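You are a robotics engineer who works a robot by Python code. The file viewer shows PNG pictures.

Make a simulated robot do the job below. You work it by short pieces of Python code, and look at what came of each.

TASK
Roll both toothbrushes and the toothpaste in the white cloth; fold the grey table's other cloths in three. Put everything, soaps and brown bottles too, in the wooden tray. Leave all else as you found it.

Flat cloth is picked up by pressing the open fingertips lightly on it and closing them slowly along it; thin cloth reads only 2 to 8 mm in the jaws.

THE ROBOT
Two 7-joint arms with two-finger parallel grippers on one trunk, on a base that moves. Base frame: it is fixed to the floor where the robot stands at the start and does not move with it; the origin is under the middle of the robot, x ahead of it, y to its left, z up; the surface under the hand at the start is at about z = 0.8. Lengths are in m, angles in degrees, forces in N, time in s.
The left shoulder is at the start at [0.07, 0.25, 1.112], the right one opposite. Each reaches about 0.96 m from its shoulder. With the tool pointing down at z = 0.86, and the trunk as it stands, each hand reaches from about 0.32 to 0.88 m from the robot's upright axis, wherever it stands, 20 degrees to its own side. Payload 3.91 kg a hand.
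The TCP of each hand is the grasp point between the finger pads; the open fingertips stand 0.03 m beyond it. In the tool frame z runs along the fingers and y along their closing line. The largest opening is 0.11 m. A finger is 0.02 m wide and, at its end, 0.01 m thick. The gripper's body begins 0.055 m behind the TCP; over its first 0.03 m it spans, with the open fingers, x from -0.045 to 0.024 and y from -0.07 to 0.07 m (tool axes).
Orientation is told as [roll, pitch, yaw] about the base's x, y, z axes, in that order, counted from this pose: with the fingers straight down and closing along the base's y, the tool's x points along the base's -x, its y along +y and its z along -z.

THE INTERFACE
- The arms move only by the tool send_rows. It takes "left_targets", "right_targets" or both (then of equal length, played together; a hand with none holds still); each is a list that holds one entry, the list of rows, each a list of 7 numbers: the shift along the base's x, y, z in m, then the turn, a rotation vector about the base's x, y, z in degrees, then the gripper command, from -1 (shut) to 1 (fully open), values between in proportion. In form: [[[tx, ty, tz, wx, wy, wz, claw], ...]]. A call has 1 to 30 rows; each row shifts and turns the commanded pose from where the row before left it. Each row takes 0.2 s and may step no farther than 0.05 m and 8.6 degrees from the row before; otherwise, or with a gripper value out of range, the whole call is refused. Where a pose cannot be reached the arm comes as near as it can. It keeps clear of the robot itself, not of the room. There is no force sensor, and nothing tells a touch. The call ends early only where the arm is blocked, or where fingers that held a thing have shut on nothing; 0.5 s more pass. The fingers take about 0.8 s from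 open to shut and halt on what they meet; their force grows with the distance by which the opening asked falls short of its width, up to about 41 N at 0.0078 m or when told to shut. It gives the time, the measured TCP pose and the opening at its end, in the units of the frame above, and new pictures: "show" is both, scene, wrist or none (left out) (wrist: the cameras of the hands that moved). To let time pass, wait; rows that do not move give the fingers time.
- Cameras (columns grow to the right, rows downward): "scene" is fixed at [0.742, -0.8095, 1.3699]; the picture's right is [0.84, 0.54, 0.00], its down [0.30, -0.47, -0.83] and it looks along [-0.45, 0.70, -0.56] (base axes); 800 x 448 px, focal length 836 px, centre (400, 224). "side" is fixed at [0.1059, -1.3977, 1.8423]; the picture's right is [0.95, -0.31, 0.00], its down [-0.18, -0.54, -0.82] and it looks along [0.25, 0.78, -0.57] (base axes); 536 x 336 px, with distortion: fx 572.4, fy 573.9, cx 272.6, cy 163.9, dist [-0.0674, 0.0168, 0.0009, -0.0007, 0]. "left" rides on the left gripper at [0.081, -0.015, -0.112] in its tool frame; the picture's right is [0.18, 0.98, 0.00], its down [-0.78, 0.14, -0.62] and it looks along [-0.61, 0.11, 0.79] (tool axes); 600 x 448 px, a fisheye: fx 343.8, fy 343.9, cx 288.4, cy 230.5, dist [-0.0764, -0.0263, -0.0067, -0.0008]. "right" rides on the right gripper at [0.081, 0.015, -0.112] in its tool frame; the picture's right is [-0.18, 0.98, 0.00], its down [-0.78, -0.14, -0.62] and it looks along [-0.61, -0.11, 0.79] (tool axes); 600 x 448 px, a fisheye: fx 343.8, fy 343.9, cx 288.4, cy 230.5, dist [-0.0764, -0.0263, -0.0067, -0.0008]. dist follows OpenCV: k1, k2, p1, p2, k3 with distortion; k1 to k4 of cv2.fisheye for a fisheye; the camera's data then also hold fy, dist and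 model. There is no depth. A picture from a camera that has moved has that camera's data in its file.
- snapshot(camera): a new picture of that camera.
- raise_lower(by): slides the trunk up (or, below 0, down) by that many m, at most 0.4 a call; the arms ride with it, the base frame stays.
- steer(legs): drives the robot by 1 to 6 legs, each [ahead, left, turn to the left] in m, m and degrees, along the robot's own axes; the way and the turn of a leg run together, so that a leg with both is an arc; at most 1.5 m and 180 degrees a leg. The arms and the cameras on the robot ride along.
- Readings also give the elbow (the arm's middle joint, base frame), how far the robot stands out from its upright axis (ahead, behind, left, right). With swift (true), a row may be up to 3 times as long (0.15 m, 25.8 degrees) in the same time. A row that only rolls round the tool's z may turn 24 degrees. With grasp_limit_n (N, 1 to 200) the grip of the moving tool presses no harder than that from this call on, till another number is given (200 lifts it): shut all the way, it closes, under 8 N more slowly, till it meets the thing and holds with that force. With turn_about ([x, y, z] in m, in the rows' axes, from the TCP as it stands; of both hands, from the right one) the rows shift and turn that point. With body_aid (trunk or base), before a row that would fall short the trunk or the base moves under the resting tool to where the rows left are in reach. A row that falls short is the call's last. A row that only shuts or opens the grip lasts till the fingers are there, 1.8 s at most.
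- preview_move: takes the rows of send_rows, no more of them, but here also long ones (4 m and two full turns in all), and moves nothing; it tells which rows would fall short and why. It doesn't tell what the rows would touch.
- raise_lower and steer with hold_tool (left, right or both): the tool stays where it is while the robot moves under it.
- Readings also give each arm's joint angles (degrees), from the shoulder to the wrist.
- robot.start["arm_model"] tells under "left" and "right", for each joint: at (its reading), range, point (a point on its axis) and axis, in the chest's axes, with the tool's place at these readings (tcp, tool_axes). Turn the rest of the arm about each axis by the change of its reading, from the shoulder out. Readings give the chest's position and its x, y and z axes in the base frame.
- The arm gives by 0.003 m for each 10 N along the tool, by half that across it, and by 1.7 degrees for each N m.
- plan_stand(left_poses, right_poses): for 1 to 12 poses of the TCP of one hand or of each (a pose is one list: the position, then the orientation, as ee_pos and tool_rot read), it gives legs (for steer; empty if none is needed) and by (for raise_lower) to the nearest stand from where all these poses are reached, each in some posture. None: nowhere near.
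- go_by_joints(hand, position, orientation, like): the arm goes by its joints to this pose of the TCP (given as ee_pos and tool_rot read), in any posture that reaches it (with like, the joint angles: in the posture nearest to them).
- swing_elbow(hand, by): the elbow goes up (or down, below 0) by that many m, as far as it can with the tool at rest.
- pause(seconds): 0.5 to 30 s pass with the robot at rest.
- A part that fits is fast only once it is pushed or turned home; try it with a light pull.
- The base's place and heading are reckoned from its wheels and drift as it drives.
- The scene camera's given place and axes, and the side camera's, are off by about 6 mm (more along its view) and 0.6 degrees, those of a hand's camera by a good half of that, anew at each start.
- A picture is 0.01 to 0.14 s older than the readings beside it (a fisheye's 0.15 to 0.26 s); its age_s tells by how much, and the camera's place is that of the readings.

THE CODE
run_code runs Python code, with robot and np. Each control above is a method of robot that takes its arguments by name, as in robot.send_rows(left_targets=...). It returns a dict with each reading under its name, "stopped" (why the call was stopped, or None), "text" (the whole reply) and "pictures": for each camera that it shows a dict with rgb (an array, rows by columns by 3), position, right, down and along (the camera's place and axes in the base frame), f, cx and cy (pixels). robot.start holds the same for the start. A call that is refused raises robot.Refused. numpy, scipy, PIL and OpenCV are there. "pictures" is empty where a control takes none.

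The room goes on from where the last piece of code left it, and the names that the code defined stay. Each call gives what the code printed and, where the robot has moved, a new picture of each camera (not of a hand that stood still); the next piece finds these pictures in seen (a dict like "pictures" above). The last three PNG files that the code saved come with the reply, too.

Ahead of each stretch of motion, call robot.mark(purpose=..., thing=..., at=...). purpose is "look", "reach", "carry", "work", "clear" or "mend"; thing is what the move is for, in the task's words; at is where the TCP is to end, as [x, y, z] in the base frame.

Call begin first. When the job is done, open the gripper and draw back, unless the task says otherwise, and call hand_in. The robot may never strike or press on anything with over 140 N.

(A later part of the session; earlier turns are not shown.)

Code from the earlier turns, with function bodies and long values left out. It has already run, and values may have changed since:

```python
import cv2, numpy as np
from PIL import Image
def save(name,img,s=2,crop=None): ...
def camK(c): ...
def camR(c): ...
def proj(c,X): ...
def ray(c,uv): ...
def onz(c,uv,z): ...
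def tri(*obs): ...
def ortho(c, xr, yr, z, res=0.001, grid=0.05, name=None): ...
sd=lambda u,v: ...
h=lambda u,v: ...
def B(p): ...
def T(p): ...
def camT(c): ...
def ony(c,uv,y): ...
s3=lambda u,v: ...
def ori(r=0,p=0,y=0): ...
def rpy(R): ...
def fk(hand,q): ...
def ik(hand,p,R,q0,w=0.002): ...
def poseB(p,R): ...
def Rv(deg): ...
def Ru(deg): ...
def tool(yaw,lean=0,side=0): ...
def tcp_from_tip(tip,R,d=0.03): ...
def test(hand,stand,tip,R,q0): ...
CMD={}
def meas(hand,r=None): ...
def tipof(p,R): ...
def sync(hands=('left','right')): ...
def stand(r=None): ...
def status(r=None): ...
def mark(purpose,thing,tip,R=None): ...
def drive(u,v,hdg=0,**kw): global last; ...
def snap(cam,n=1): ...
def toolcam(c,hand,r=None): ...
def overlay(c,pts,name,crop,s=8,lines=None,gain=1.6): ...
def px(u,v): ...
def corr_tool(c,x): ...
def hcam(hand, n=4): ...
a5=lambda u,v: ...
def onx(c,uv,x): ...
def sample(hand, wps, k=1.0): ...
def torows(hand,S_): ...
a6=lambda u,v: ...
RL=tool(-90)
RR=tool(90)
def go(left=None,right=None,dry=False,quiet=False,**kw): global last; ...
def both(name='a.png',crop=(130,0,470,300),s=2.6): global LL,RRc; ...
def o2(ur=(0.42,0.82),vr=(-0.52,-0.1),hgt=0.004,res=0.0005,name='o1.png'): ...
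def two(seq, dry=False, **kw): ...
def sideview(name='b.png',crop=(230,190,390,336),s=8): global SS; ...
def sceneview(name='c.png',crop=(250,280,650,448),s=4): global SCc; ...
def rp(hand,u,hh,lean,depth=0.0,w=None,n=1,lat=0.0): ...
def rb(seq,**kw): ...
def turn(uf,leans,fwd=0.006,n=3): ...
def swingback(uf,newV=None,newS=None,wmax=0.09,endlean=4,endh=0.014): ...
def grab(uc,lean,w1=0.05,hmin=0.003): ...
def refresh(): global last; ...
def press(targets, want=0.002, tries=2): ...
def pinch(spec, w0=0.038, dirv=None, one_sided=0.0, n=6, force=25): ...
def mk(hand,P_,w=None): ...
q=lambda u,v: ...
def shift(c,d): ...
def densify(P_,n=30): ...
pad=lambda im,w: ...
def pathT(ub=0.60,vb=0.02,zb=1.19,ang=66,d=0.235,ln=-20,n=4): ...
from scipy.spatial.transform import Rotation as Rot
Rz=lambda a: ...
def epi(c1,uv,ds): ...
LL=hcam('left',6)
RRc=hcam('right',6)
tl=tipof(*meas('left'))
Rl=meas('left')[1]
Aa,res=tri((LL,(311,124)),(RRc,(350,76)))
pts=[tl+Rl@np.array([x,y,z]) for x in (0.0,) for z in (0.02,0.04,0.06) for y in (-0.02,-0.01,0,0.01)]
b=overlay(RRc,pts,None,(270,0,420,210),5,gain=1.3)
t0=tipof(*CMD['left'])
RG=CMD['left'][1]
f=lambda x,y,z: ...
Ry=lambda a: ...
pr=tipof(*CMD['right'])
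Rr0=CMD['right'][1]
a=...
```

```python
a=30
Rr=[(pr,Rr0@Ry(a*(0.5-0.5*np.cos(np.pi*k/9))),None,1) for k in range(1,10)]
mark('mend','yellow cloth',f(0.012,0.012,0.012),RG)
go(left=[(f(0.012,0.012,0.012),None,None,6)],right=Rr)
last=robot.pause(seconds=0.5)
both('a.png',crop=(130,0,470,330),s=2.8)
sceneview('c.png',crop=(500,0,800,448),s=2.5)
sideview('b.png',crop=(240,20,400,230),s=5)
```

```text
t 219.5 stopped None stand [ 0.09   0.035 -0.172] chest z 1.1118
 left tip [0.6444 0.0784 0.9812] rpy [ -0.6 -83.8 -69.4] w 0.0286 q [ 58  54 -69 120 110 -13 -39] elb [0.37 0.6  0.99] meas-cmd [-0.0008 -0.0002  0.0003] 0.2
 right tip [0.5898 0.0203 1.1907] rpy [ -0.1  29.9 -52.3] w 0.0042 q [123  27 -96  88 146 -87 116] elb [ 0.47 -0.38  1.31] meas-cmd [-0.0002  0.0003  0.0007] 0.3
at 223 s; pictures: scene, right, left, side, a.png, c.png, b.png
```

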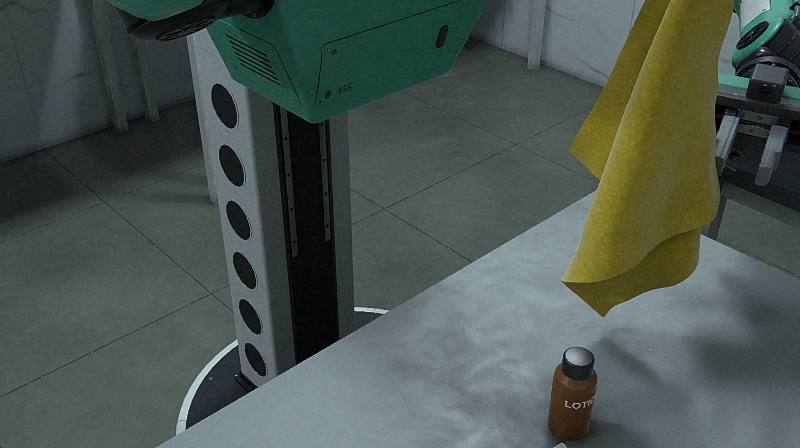

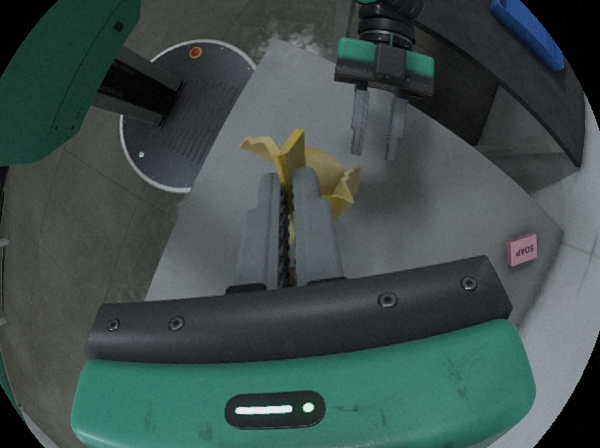

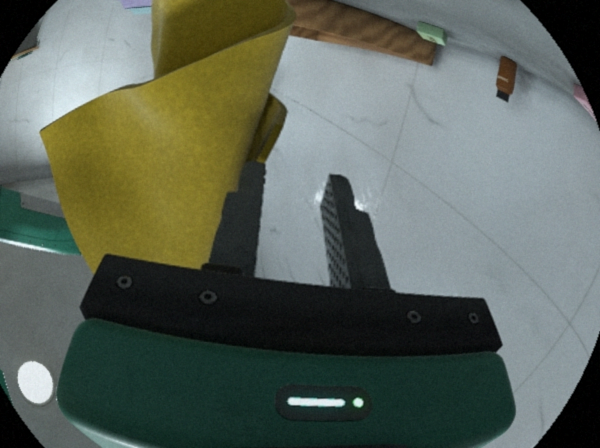

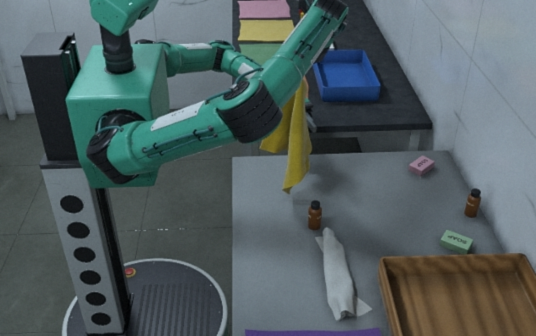

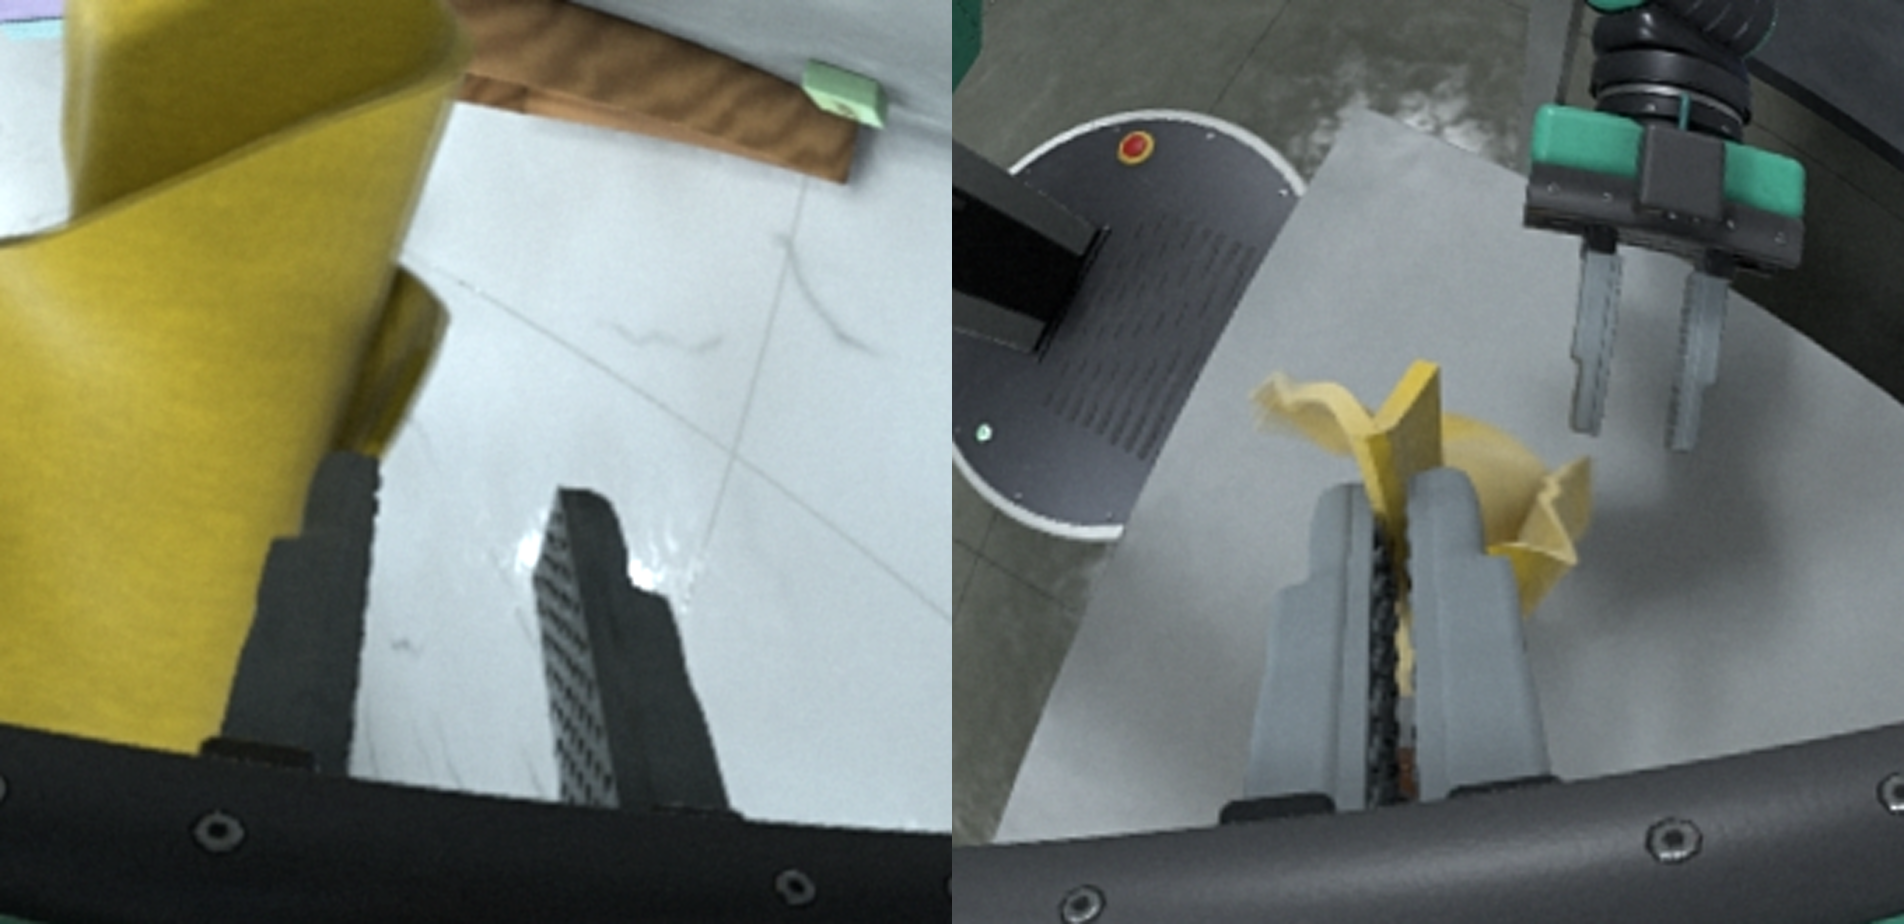

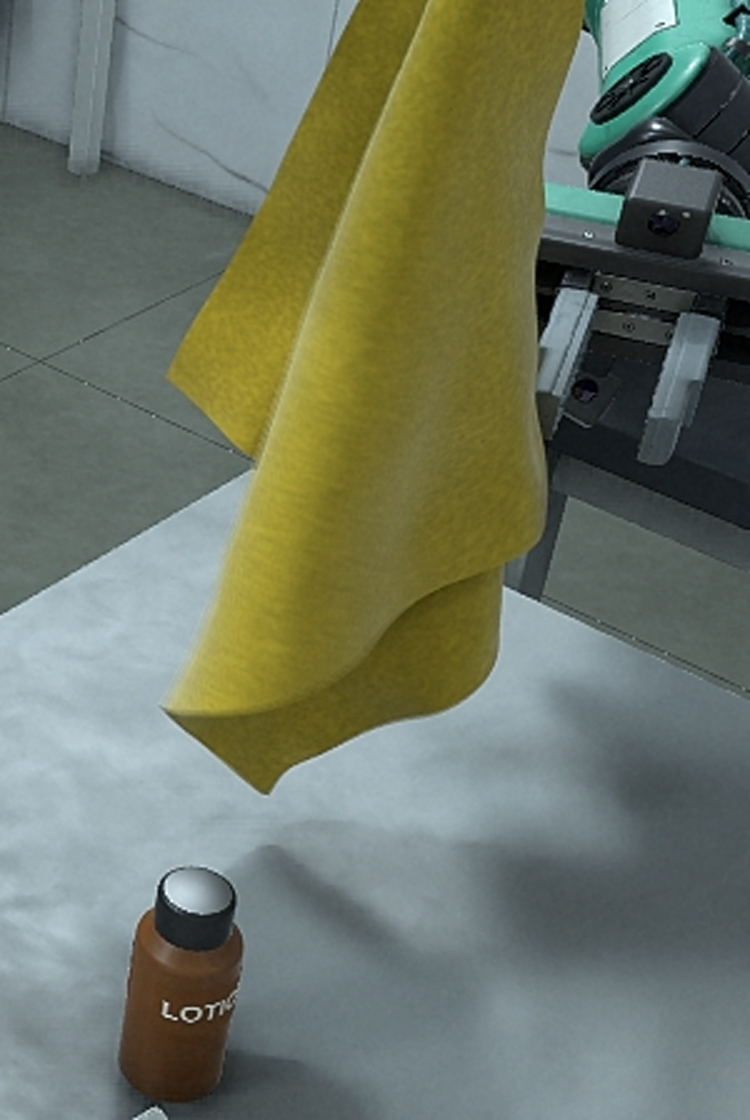

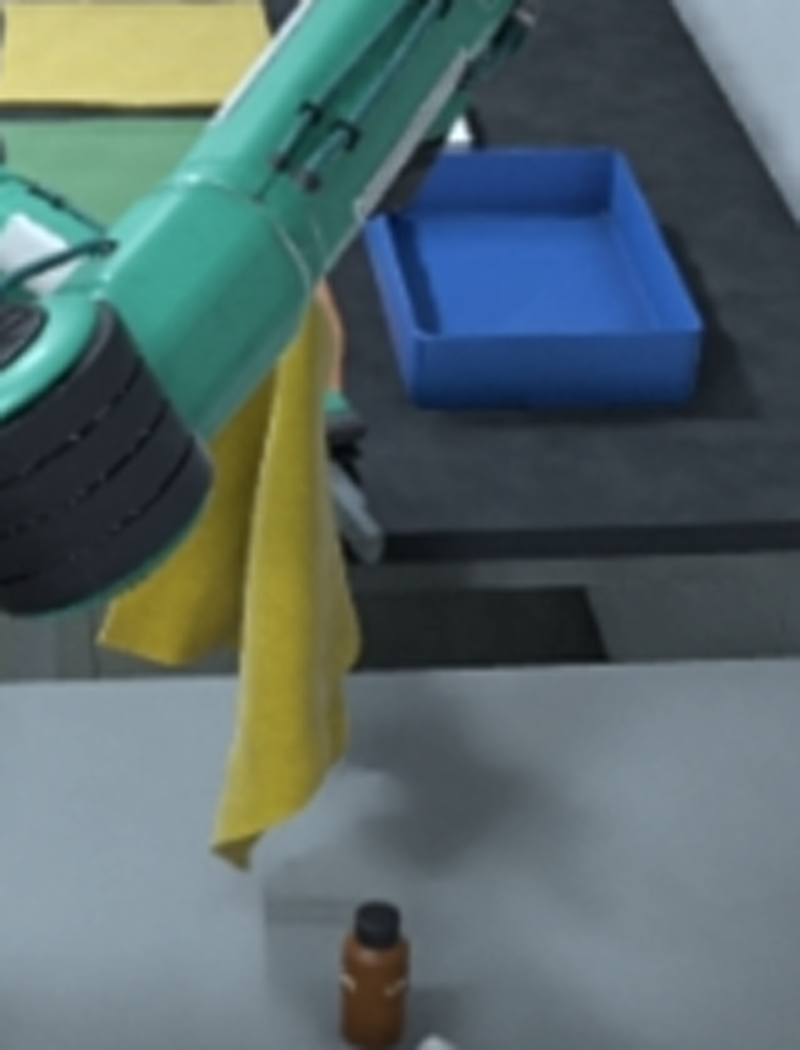

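```python
LL=hcam('left',6);RRc=hcam('right',6);SCc=snap('scene',3)
a=overlay(LL,[],None,(230,60,330,190),8,gain=1.7);b=overlay(RRc,[],None,(300,110,400,240),8,gain=1.3)
Image.fromarray(np.hstack([a,b])).save('a.png')
tl=tipof(*meas('left'));Rl=meas('left')[1]
print(proj(RRc,[tl+Rl[:,1]*0.0143,tl-Rl[:,1]*0.0143]))
```

```text
[[388.86119833 164.96492274]
 [363.75215756 160.03197385]]
at 223 s; pictures: a.png
```

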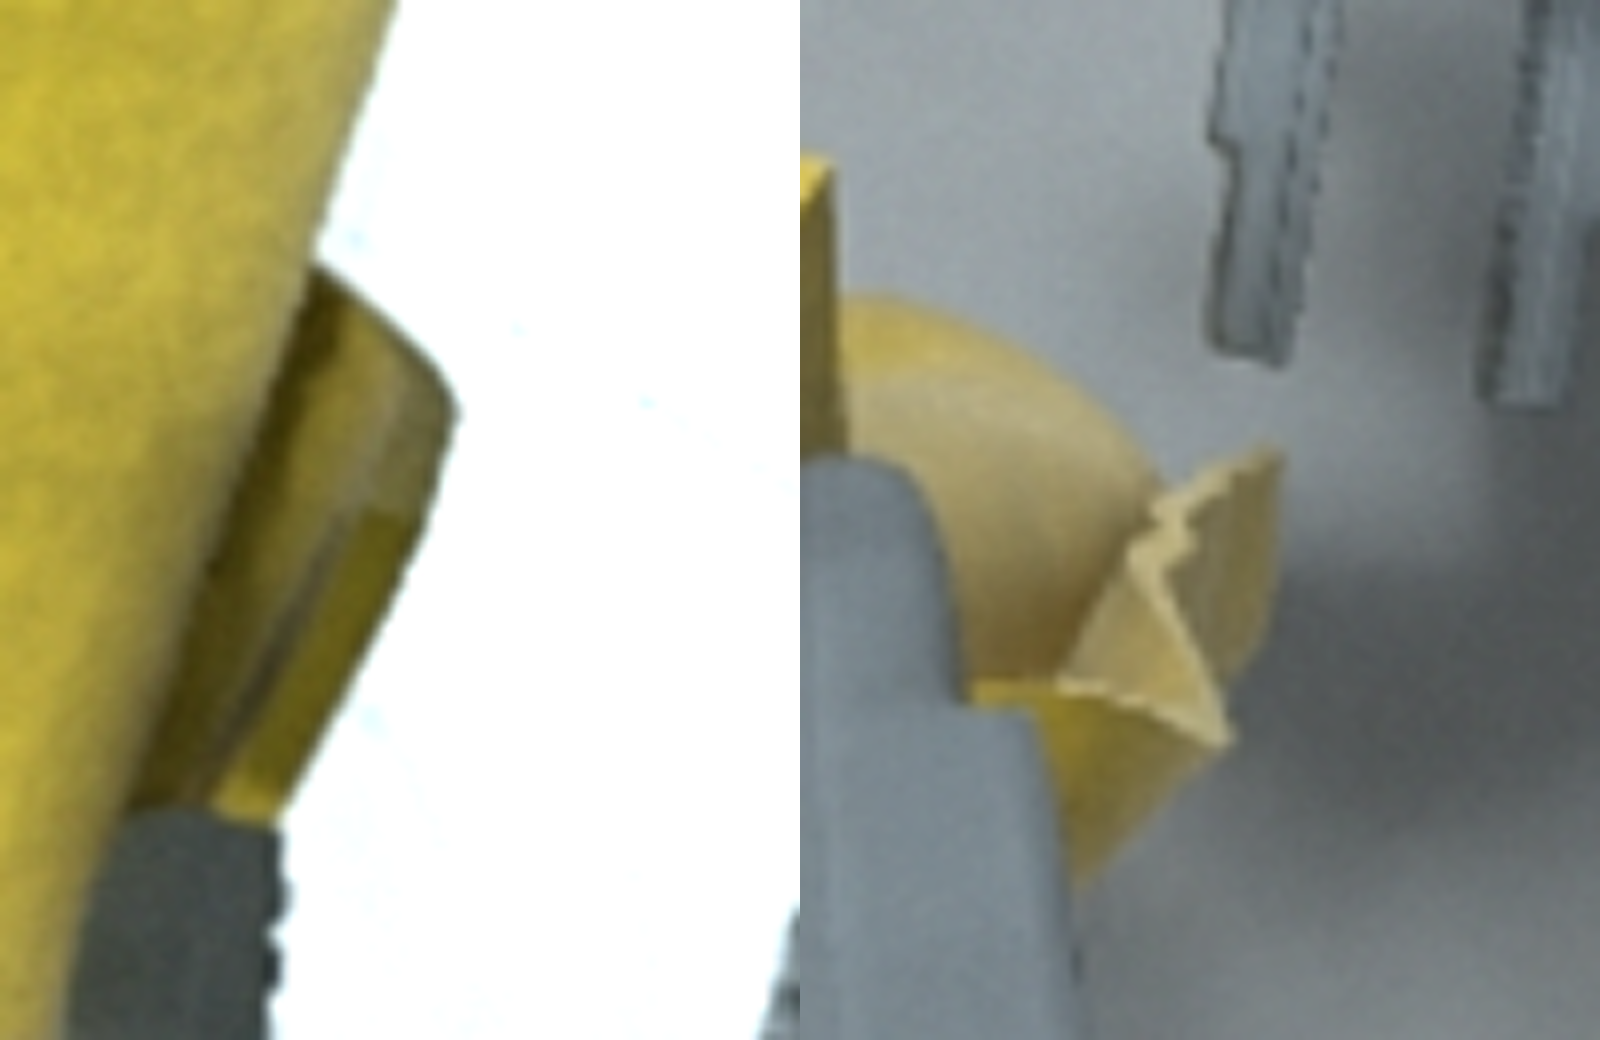

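```python
off=np.array([3.5,4.0])
Aa,res=tri((LL,(277.5,123.5)),(RRc,np.array((359,166.3))+off));print('A',Aa,res,((Aa-tl)@Rl).round(4))
def along(uv,ds=np.arange(0.165,0.23,0.008)):
    P=epi(LL,uv,ds);print(uv);print(np.c_[((P-tl)@Rl),proj(RRc,P)-off].round(3))
np.set_printoptions(suppress=True)
for uv in [(261,158),(286,110),(262,118),(248,155)]: along(uv)
```

```text
A [0.637  0.0652 0.9547] [0.0007 0.0007] [ 0.0252 -0.0115  0.0129]
(261, 158)
[[  0.008  -0.017   0.007 355.829 161.634]
 [  0.005  -0.017   0.015 355.077 168.183]
 [  0.001  -0.017   0.022 354.291 174.847]
 [ -0.002  -0.017   0.029 353.471 181.623]
 [ -0.006  -0.017   0.036 352.617 188.507]
 [ -0.009  -0.017   0.043 351.729 195.494]
 [ -0.013  -0.017   0.05  350.806 202.579]
 [ -0.016  -0.017   0.058 349.847 209.756]
 [ -0.02   -0.017   0.065 348.855 217.019]]
(286, 110)
[[  0.032  -0.009   0.016 359.256 169.126]
 [  0.029  -0.009   0.024 358.709 175.671]
 [  0.027  -0.008   0.032 358.134 182.28 ]
 [  0.024  -0.008   0.039 357.533 188.945]
 [  0.022  -0.008   0.047 356.905 195.663]
 [  0.02   -0.007   0.055 356.25  202.427]
 [  0.017  -0.007   0.062 355.569 209.231]
 [  0.015  -0.007   0.07  354.862 216.068]
 [  0.012  -0.006   0.077 354.13  222.932]]
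(262, 118)
[[  0.026  -0.02    0.015 351.125 166.52 ]
 [  0.024  -0.02    0.022 350.139 173.032]
 [  0.021  -0.02    0.03  349.124 179.62 ]
 [  0.018  -0.02    0.037 348.08  186.278]
 [  0.016  -0.02    0.045 347.007 193.001]
 [  0.013  -0.021   0.053 345.906 199.784]
 [  0.01   -0.021   0.06  344.777 206.62 ]
 [  0.008  -0.021   0.068 343.621 213.503]
 [  0.005  -0.021   0.075 342.439 220.427]]
(248, 155)
[[  0.009  -0.024   0.007 350.168 160.686]
 [  0.005  -0.024   0.015 349.097 167.179]
 [  0.002  -0.024   0.022 347.99  173.788]
 [ -0.002  -0.025   0.029 346.846 180.507]
 [ -0.005  -0.025   0.036 345.667 187.333]
 [ -0.009  -0.025   0.043 344.45  194.261]
 [ -0.012  -0.026   0.051 343.198 201.287]
 [ -0.016  -0.026   0.058 341.91  208.404]
 [ -0.019  -0.026   0.065 340.586 215.607]]
at 223 s; pictures: none, as the robot has not moved
```

```python
t0=tipof(*CMD['left']);RG0=CMD['left'][1]
f=lambda x,y,z:t0+RG0@np.array([x,y,z])
RG=RG0@Rz(15)
mark('mend','yellow cloth',f(0.013,-0.0115,0.028),RG)
go(left=[(f(0.013,-0.0115,0.006),RG,0.016,4)])
both('a.png',crop=(230,90,400,230),s=5.5)
```

```text
t 224.4 stopped None stand [ 0.09   0.035 -0.172] chest z 1.1112
 left tip [0.6357 0.0705 0.9675] rpy [  68.2  -74.  -139. ] w 0.0156 q [ 56  54 -69 121 106 -12 -52] elb [0.37 0.6  0.97] meas-cmd [-0.0003  0.0002  0.    ] 0.2
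 right tip [0.5897 0.0203 1.1907] rpy [ -0.1  29.9 -52.3] w 0.0042 q [123  27 -96  88 146 -87 116] elb [ 0.47 -0.38  1.31] meas-cmd [-0.0003  0.0003  0.0007] 0.3
at 225 s; pictures: scene, left, side, a.png
```

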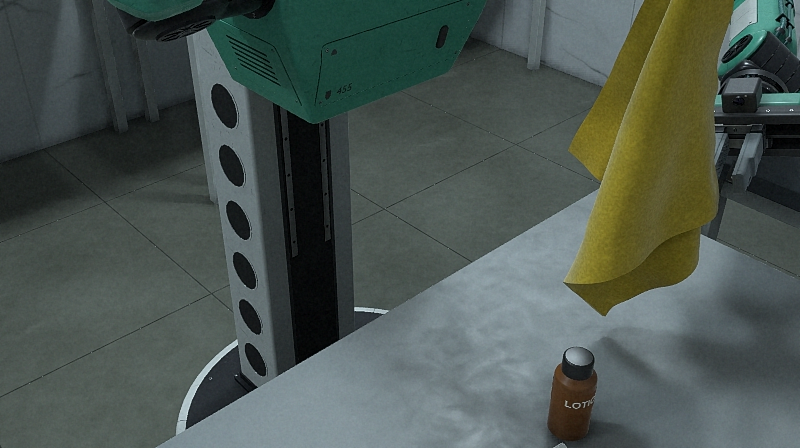

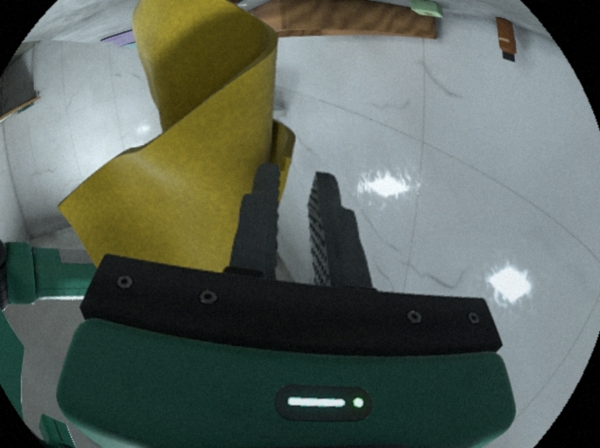

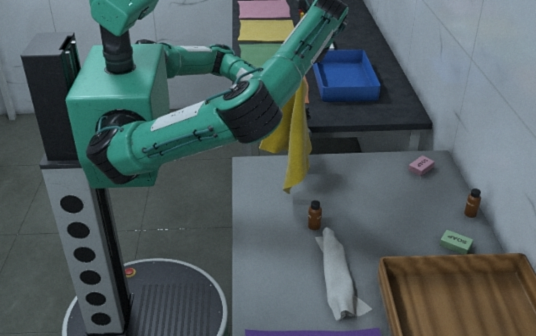

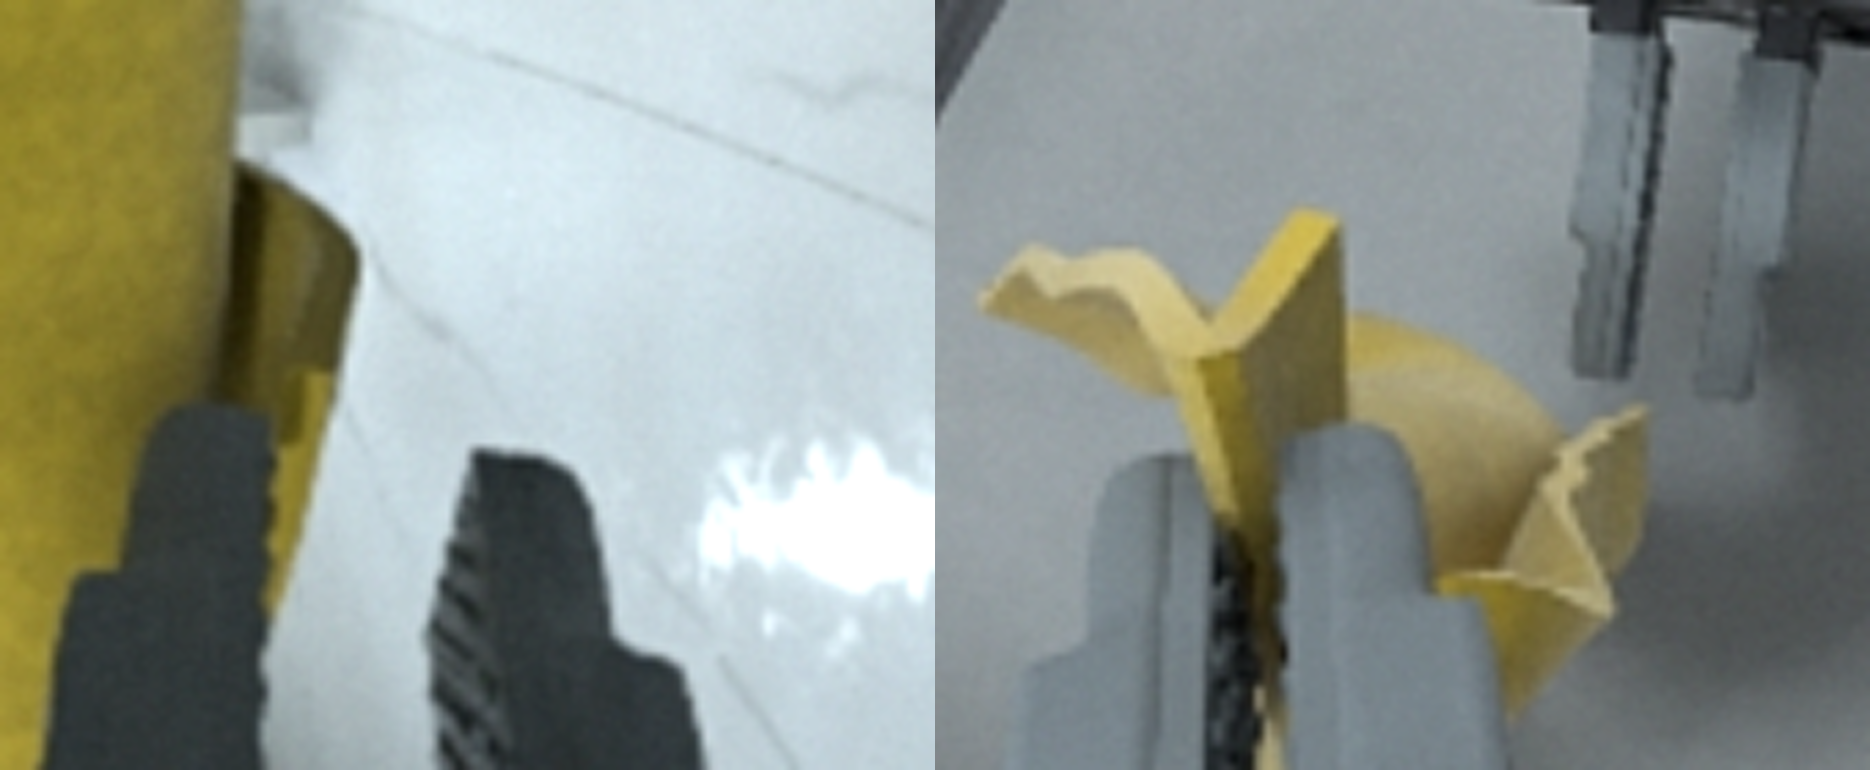

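```python
t1=tipof(*CMD['left'])
g=lambda x,y,z:t1+RG@np.array([x,y,z])
go(left=[(g(0,-0.0012,0.008),None,None,1),(g(0,-0.0005,0.016),None,None,1),(g(0,0.002,0.024),None,None,2)])
both('a.png',crop=(230,90,400,230),s=5.5)
```

```text
t 225.7 stopped None stand [ 0.09   0.035 -0.172] chest z 1.1114
 left tip [0.6454 0.0486 0.9658] rpy [  68.1  -74.1 -139. ] w 0.0156 q [ 60  50 -73 119 100 -10 -45] elb [0.4  0.58 0.98] meas-cmd [-0.0005  0.0002  0.0003] 0.3
 right tip [0.5896 0.0203 1.1908] rpy [ -0.1  29.9 -52.3] w 0.0042 q [123  27 -96  88 146 -87 116] elb [ 0.47 -0.38  1.31] meas-cmd [-0.0004  0.0004  0.0008] 0.3
at 226 s; pictures: scene, left, side, a.png
```

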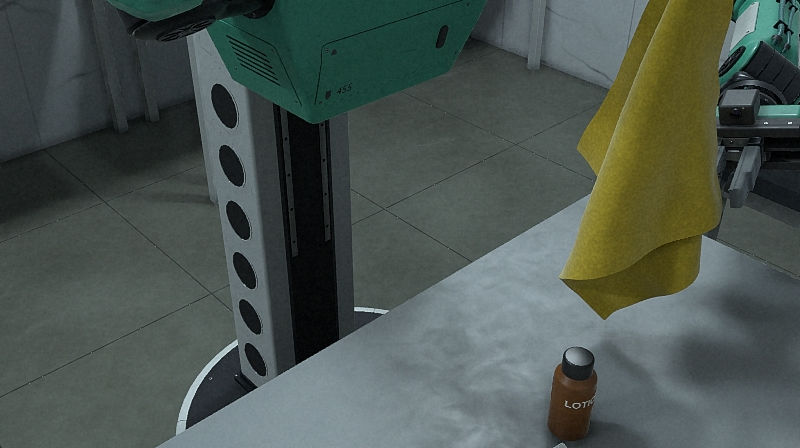

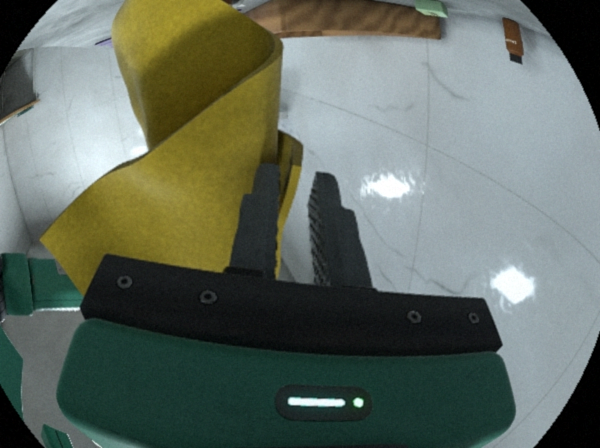

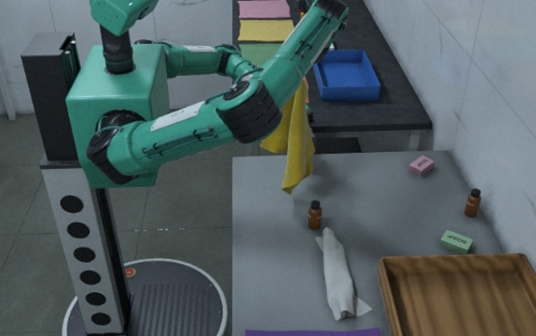

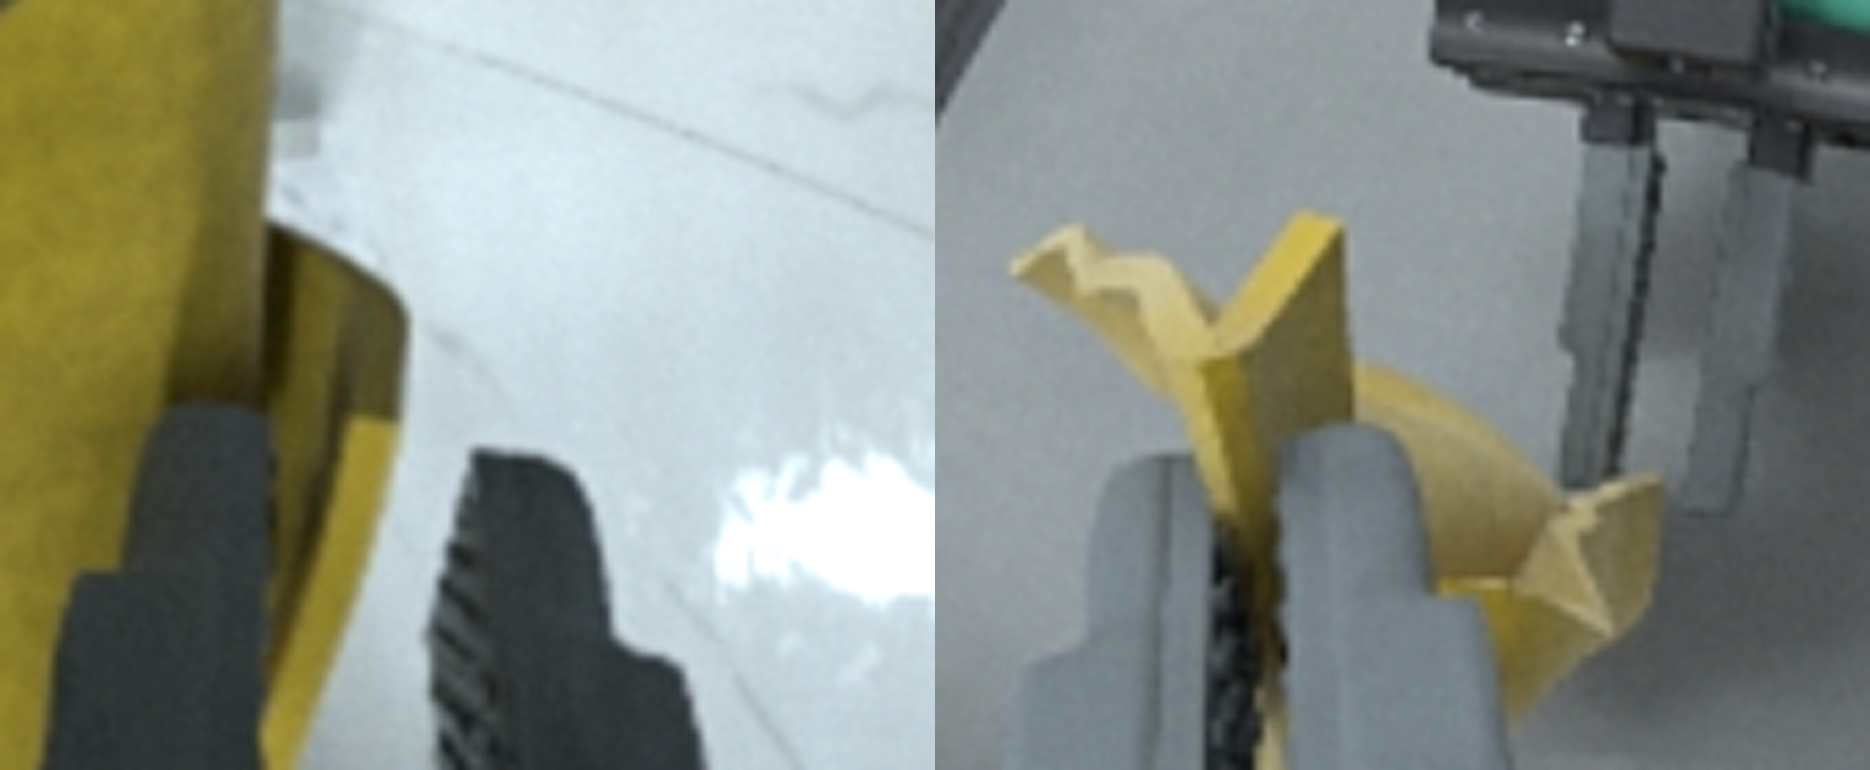

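```python
Rx=lambda a: Rot.from_euler('x',a,degrees=True).as_matrix()
t2=tipof(*CMD['left']);R2=CMD['left'][1]
Pv=t2+R2@np.array([0,-0.020,0])
W=[]
for k in range(1,7):
    s=0.5-0.5*np.cos(np.pi*k/6);Rk=R2@Rx(36*s);w=0.016+0.004*s
    W.append((Pv+Rk@np.array([0.002*s,0.012+w/2,0]),Rk,w if k>=6 else None,1))
W=[(a,b,0.02 if i==0 else None,n) for i,(a,b,c,n) in enumerate(W)]
r=go(left=W,dry=True)
if 'every row' in r['text']:
    go(left=W)
    both('a.png',crop=(230,90,400,230),s=5.5)
```

```text
13 rows: every row is in reach
t 229.9 stopped None stand [ 0.09   0.035 -0.172] chest z 1.1114
 left tip [0.649  0.0369 0.962 ] rpy [  32.4  -73.9 -139.3] w 0.0198 q [ 58  35 -58  94 132 -62 -76] elb [0.45 0.5  0.94] meas-cmd [0.0003 0.0008 0.0003] 0.2
 right tip [0.5896 0.0201 1.1908] rpy [ -0.1  29.9 -52.3] w 0.0042 q [123  27 -96  88 146 -87 116] elb [ 0.47 -0.38  1.31] meas-cmd [-0.0005  0.0002  0.0008] 0.3
at 230 s; pictures: scene, left, side, a.png
```

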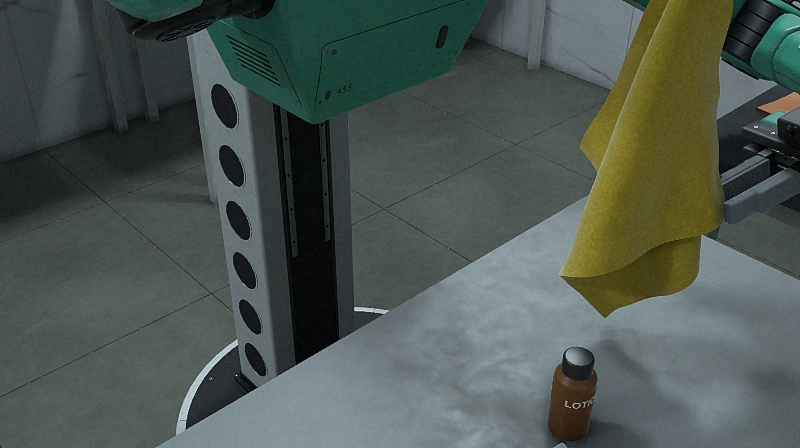

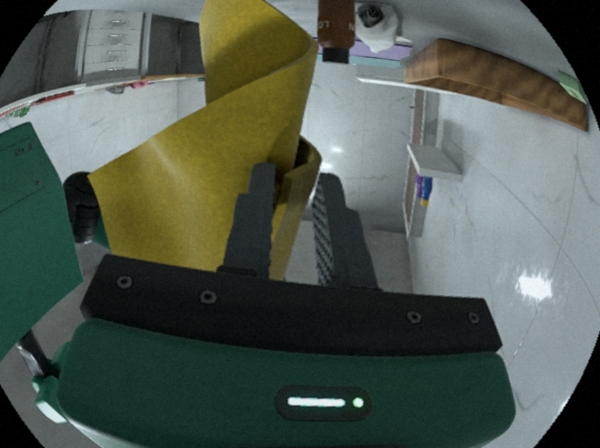

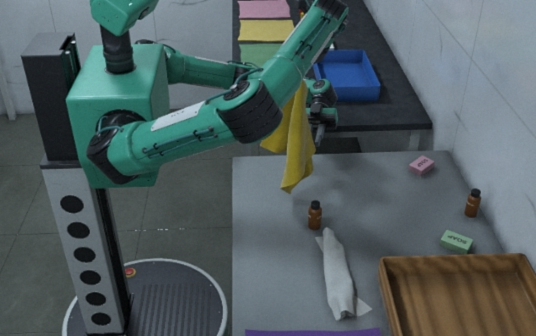

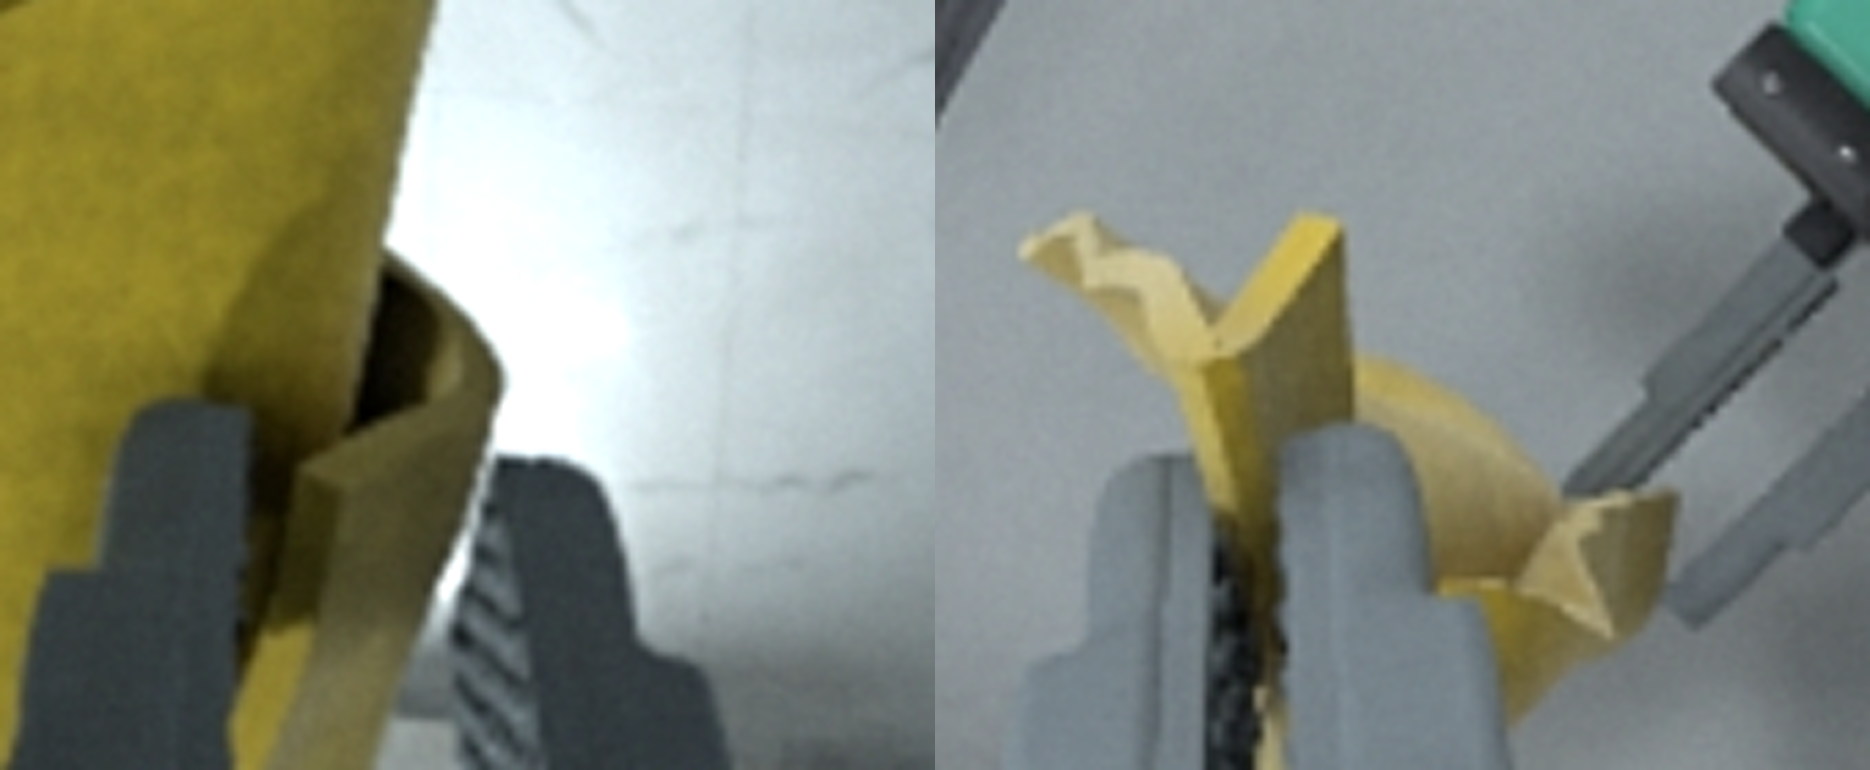

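```python
t3=tipof(*CMD['left']);R3=CMD['left'][1]
go(left=[(t3+R3@np.array([0,-0.002,0.001]),None,0.014,1),(t3+R3@np.array([0,-0.005,0.002]),None,0.0,1),(None,None,0.0,1)],grasp_limit_n=25)
both('a.png',crop=(230,90,400,230),s=5.5)
```

```text
t 230.6 stopped None stand [ 0.09   0.035 -0.172] chest z 1.1114
 left tip [0.6432 0.0362 0.961 ] rpy [  32.3  -74.  -139.3] w 0.0031 q [ 58  36 -58  95 132 -62 -76] elb [0.45 0.51 0.94] meas-cmd [-0.0002  0.0005  0.0005] 0.3
 right tip [0.5895 0.0201 1.1909] rpy [ -0.1  29.9 -52.3] w 0.0042 q [123  27 -96  88 146 -87 116] elb [ 0.47 -0.38  1.31] meas-cmd [-0.0006  0.0001  0.0009] 0.3
at 232 s; pictures: scene, left, side, a.png
```

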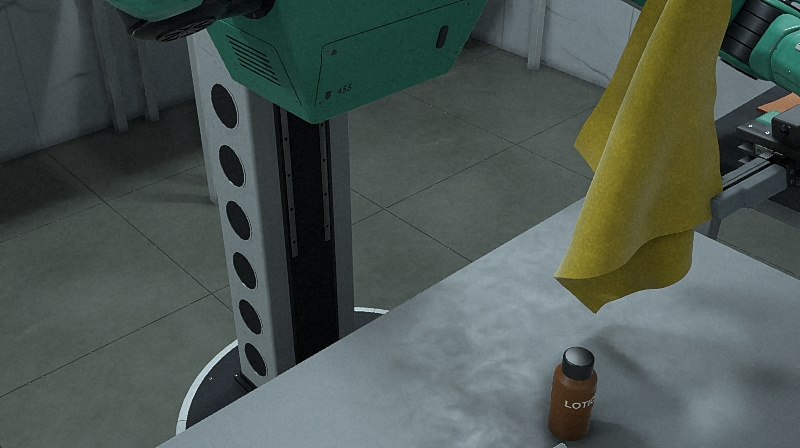

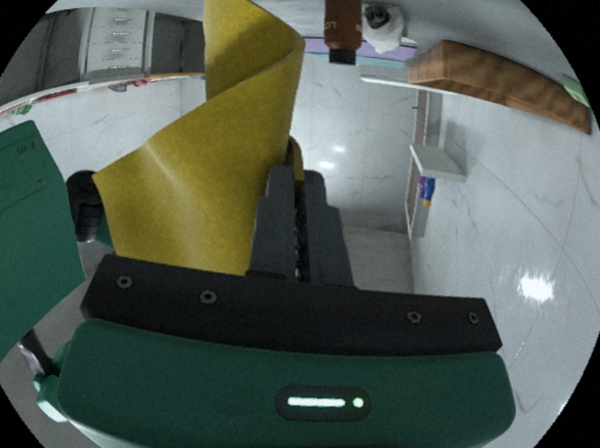

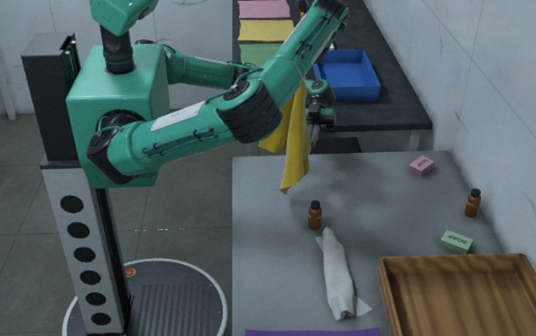

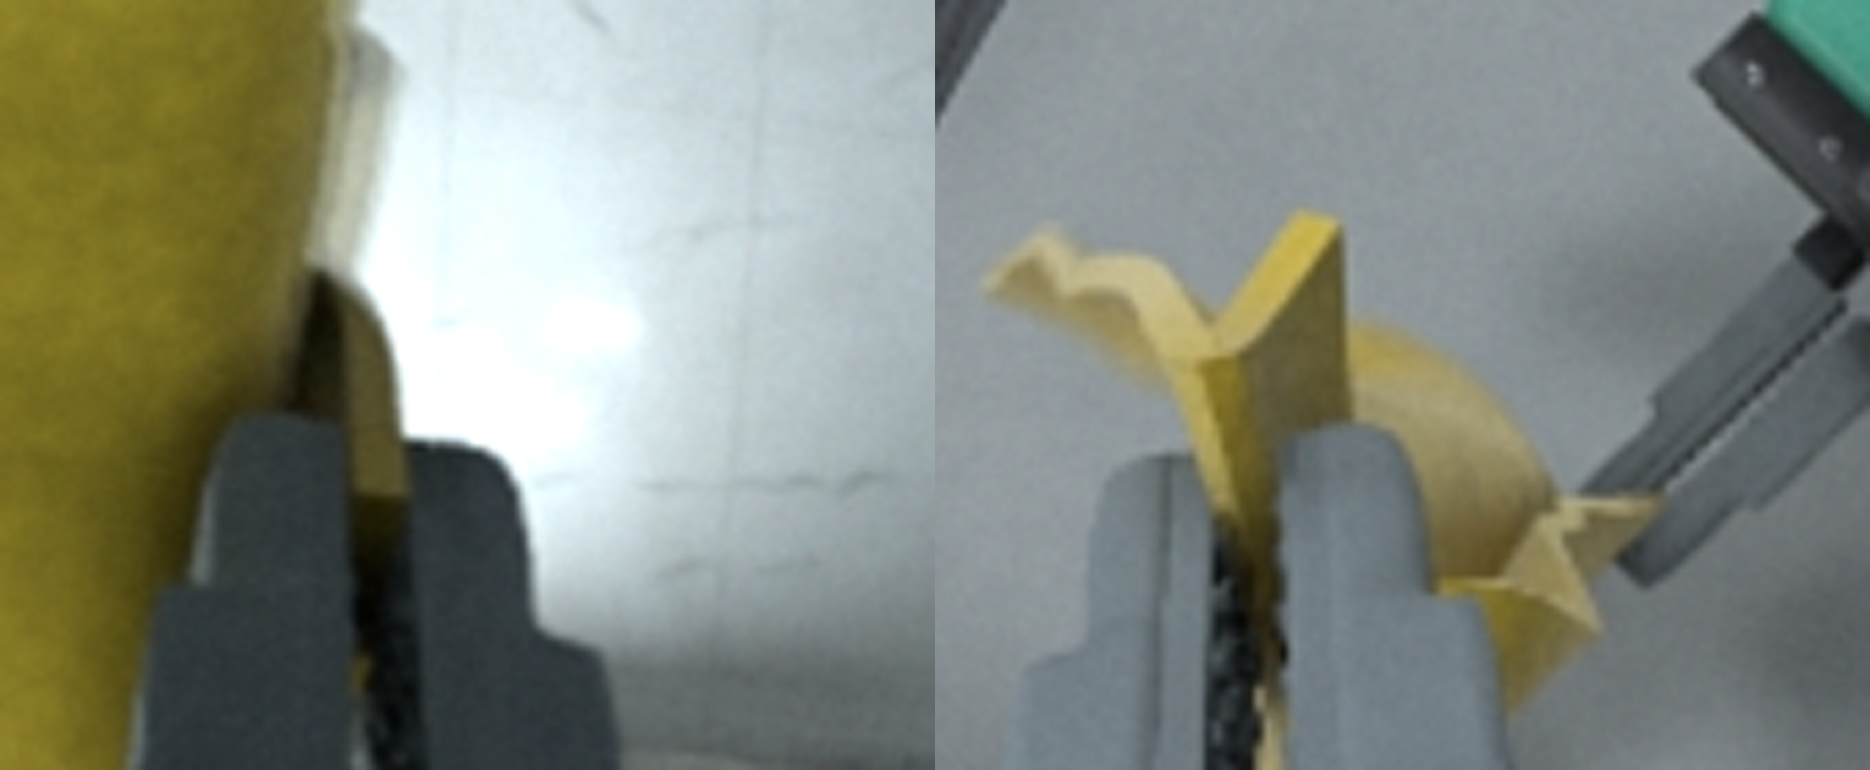

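```python
Rr=[((0.595,0.01,1.19),tool(-30)@Ry(25),None,3),((0.60,-0.01,1.185),tool(5)@Ry(17),None,4),((0.60,-0.045,1.175),tool(50)@Ry(7),None,5),((0.592,-0.072,1.165),RR,None,6)]
L=[((0.65,0.075,0.975),Rz(-10)@tool(-90,0,-76)@Rz(10),None,3),((0.645,0.125,1.02),Rz(-5)@tool(-90,0,-58)@Rz(4),None,4),((0.625,0.17,1.10),tool(-90,0,-28),None,5),((0.60,0.18,1.195),RL,None,6)]
r=go(left=L,right=Rr,dry=True)
if 'every row' in r['text']:
    mark('work','yellow cloth',L[-1][0],RL)
    go(left=L,right=Rr)
    last=robot.pause(seconds=1.0)
    both('a.png',crop=(130,0,470,330),s=2.8)
    sceneview('c.png',crop=(500,0,800,448),s=2.5)
    sideview('b.png',crop=(240,20,400,230),s=5)
```

```text
21 rows: every row is in reach
t 237.0 stopped None stand [ 0.09   0.035 -0.172] chest z 1.111
 left tip [0.6004 0.1802 1.1958] rpy [  0.1   0.  -90.1] w 0.0029 q [ 121   35  -84   97  119 -109  -22] elb [0.45 0.5  1.29] meas-cmd [0.0004 0.0002 0.0008] 0.1
 right tip [ 0.5917 -0.073   1.1655] rpy [ 0.   0.4 89.8] w 0.0042 q [ 122   32  -88  100  120 -103  -18] elb [ 0.46 -0.41  1.3 ] meas-cmd [-0.0003 -0.0008  0.0005] 0.4
at 238 s; pictures: scene, right, left, side, a.png, c.png, b.png
```

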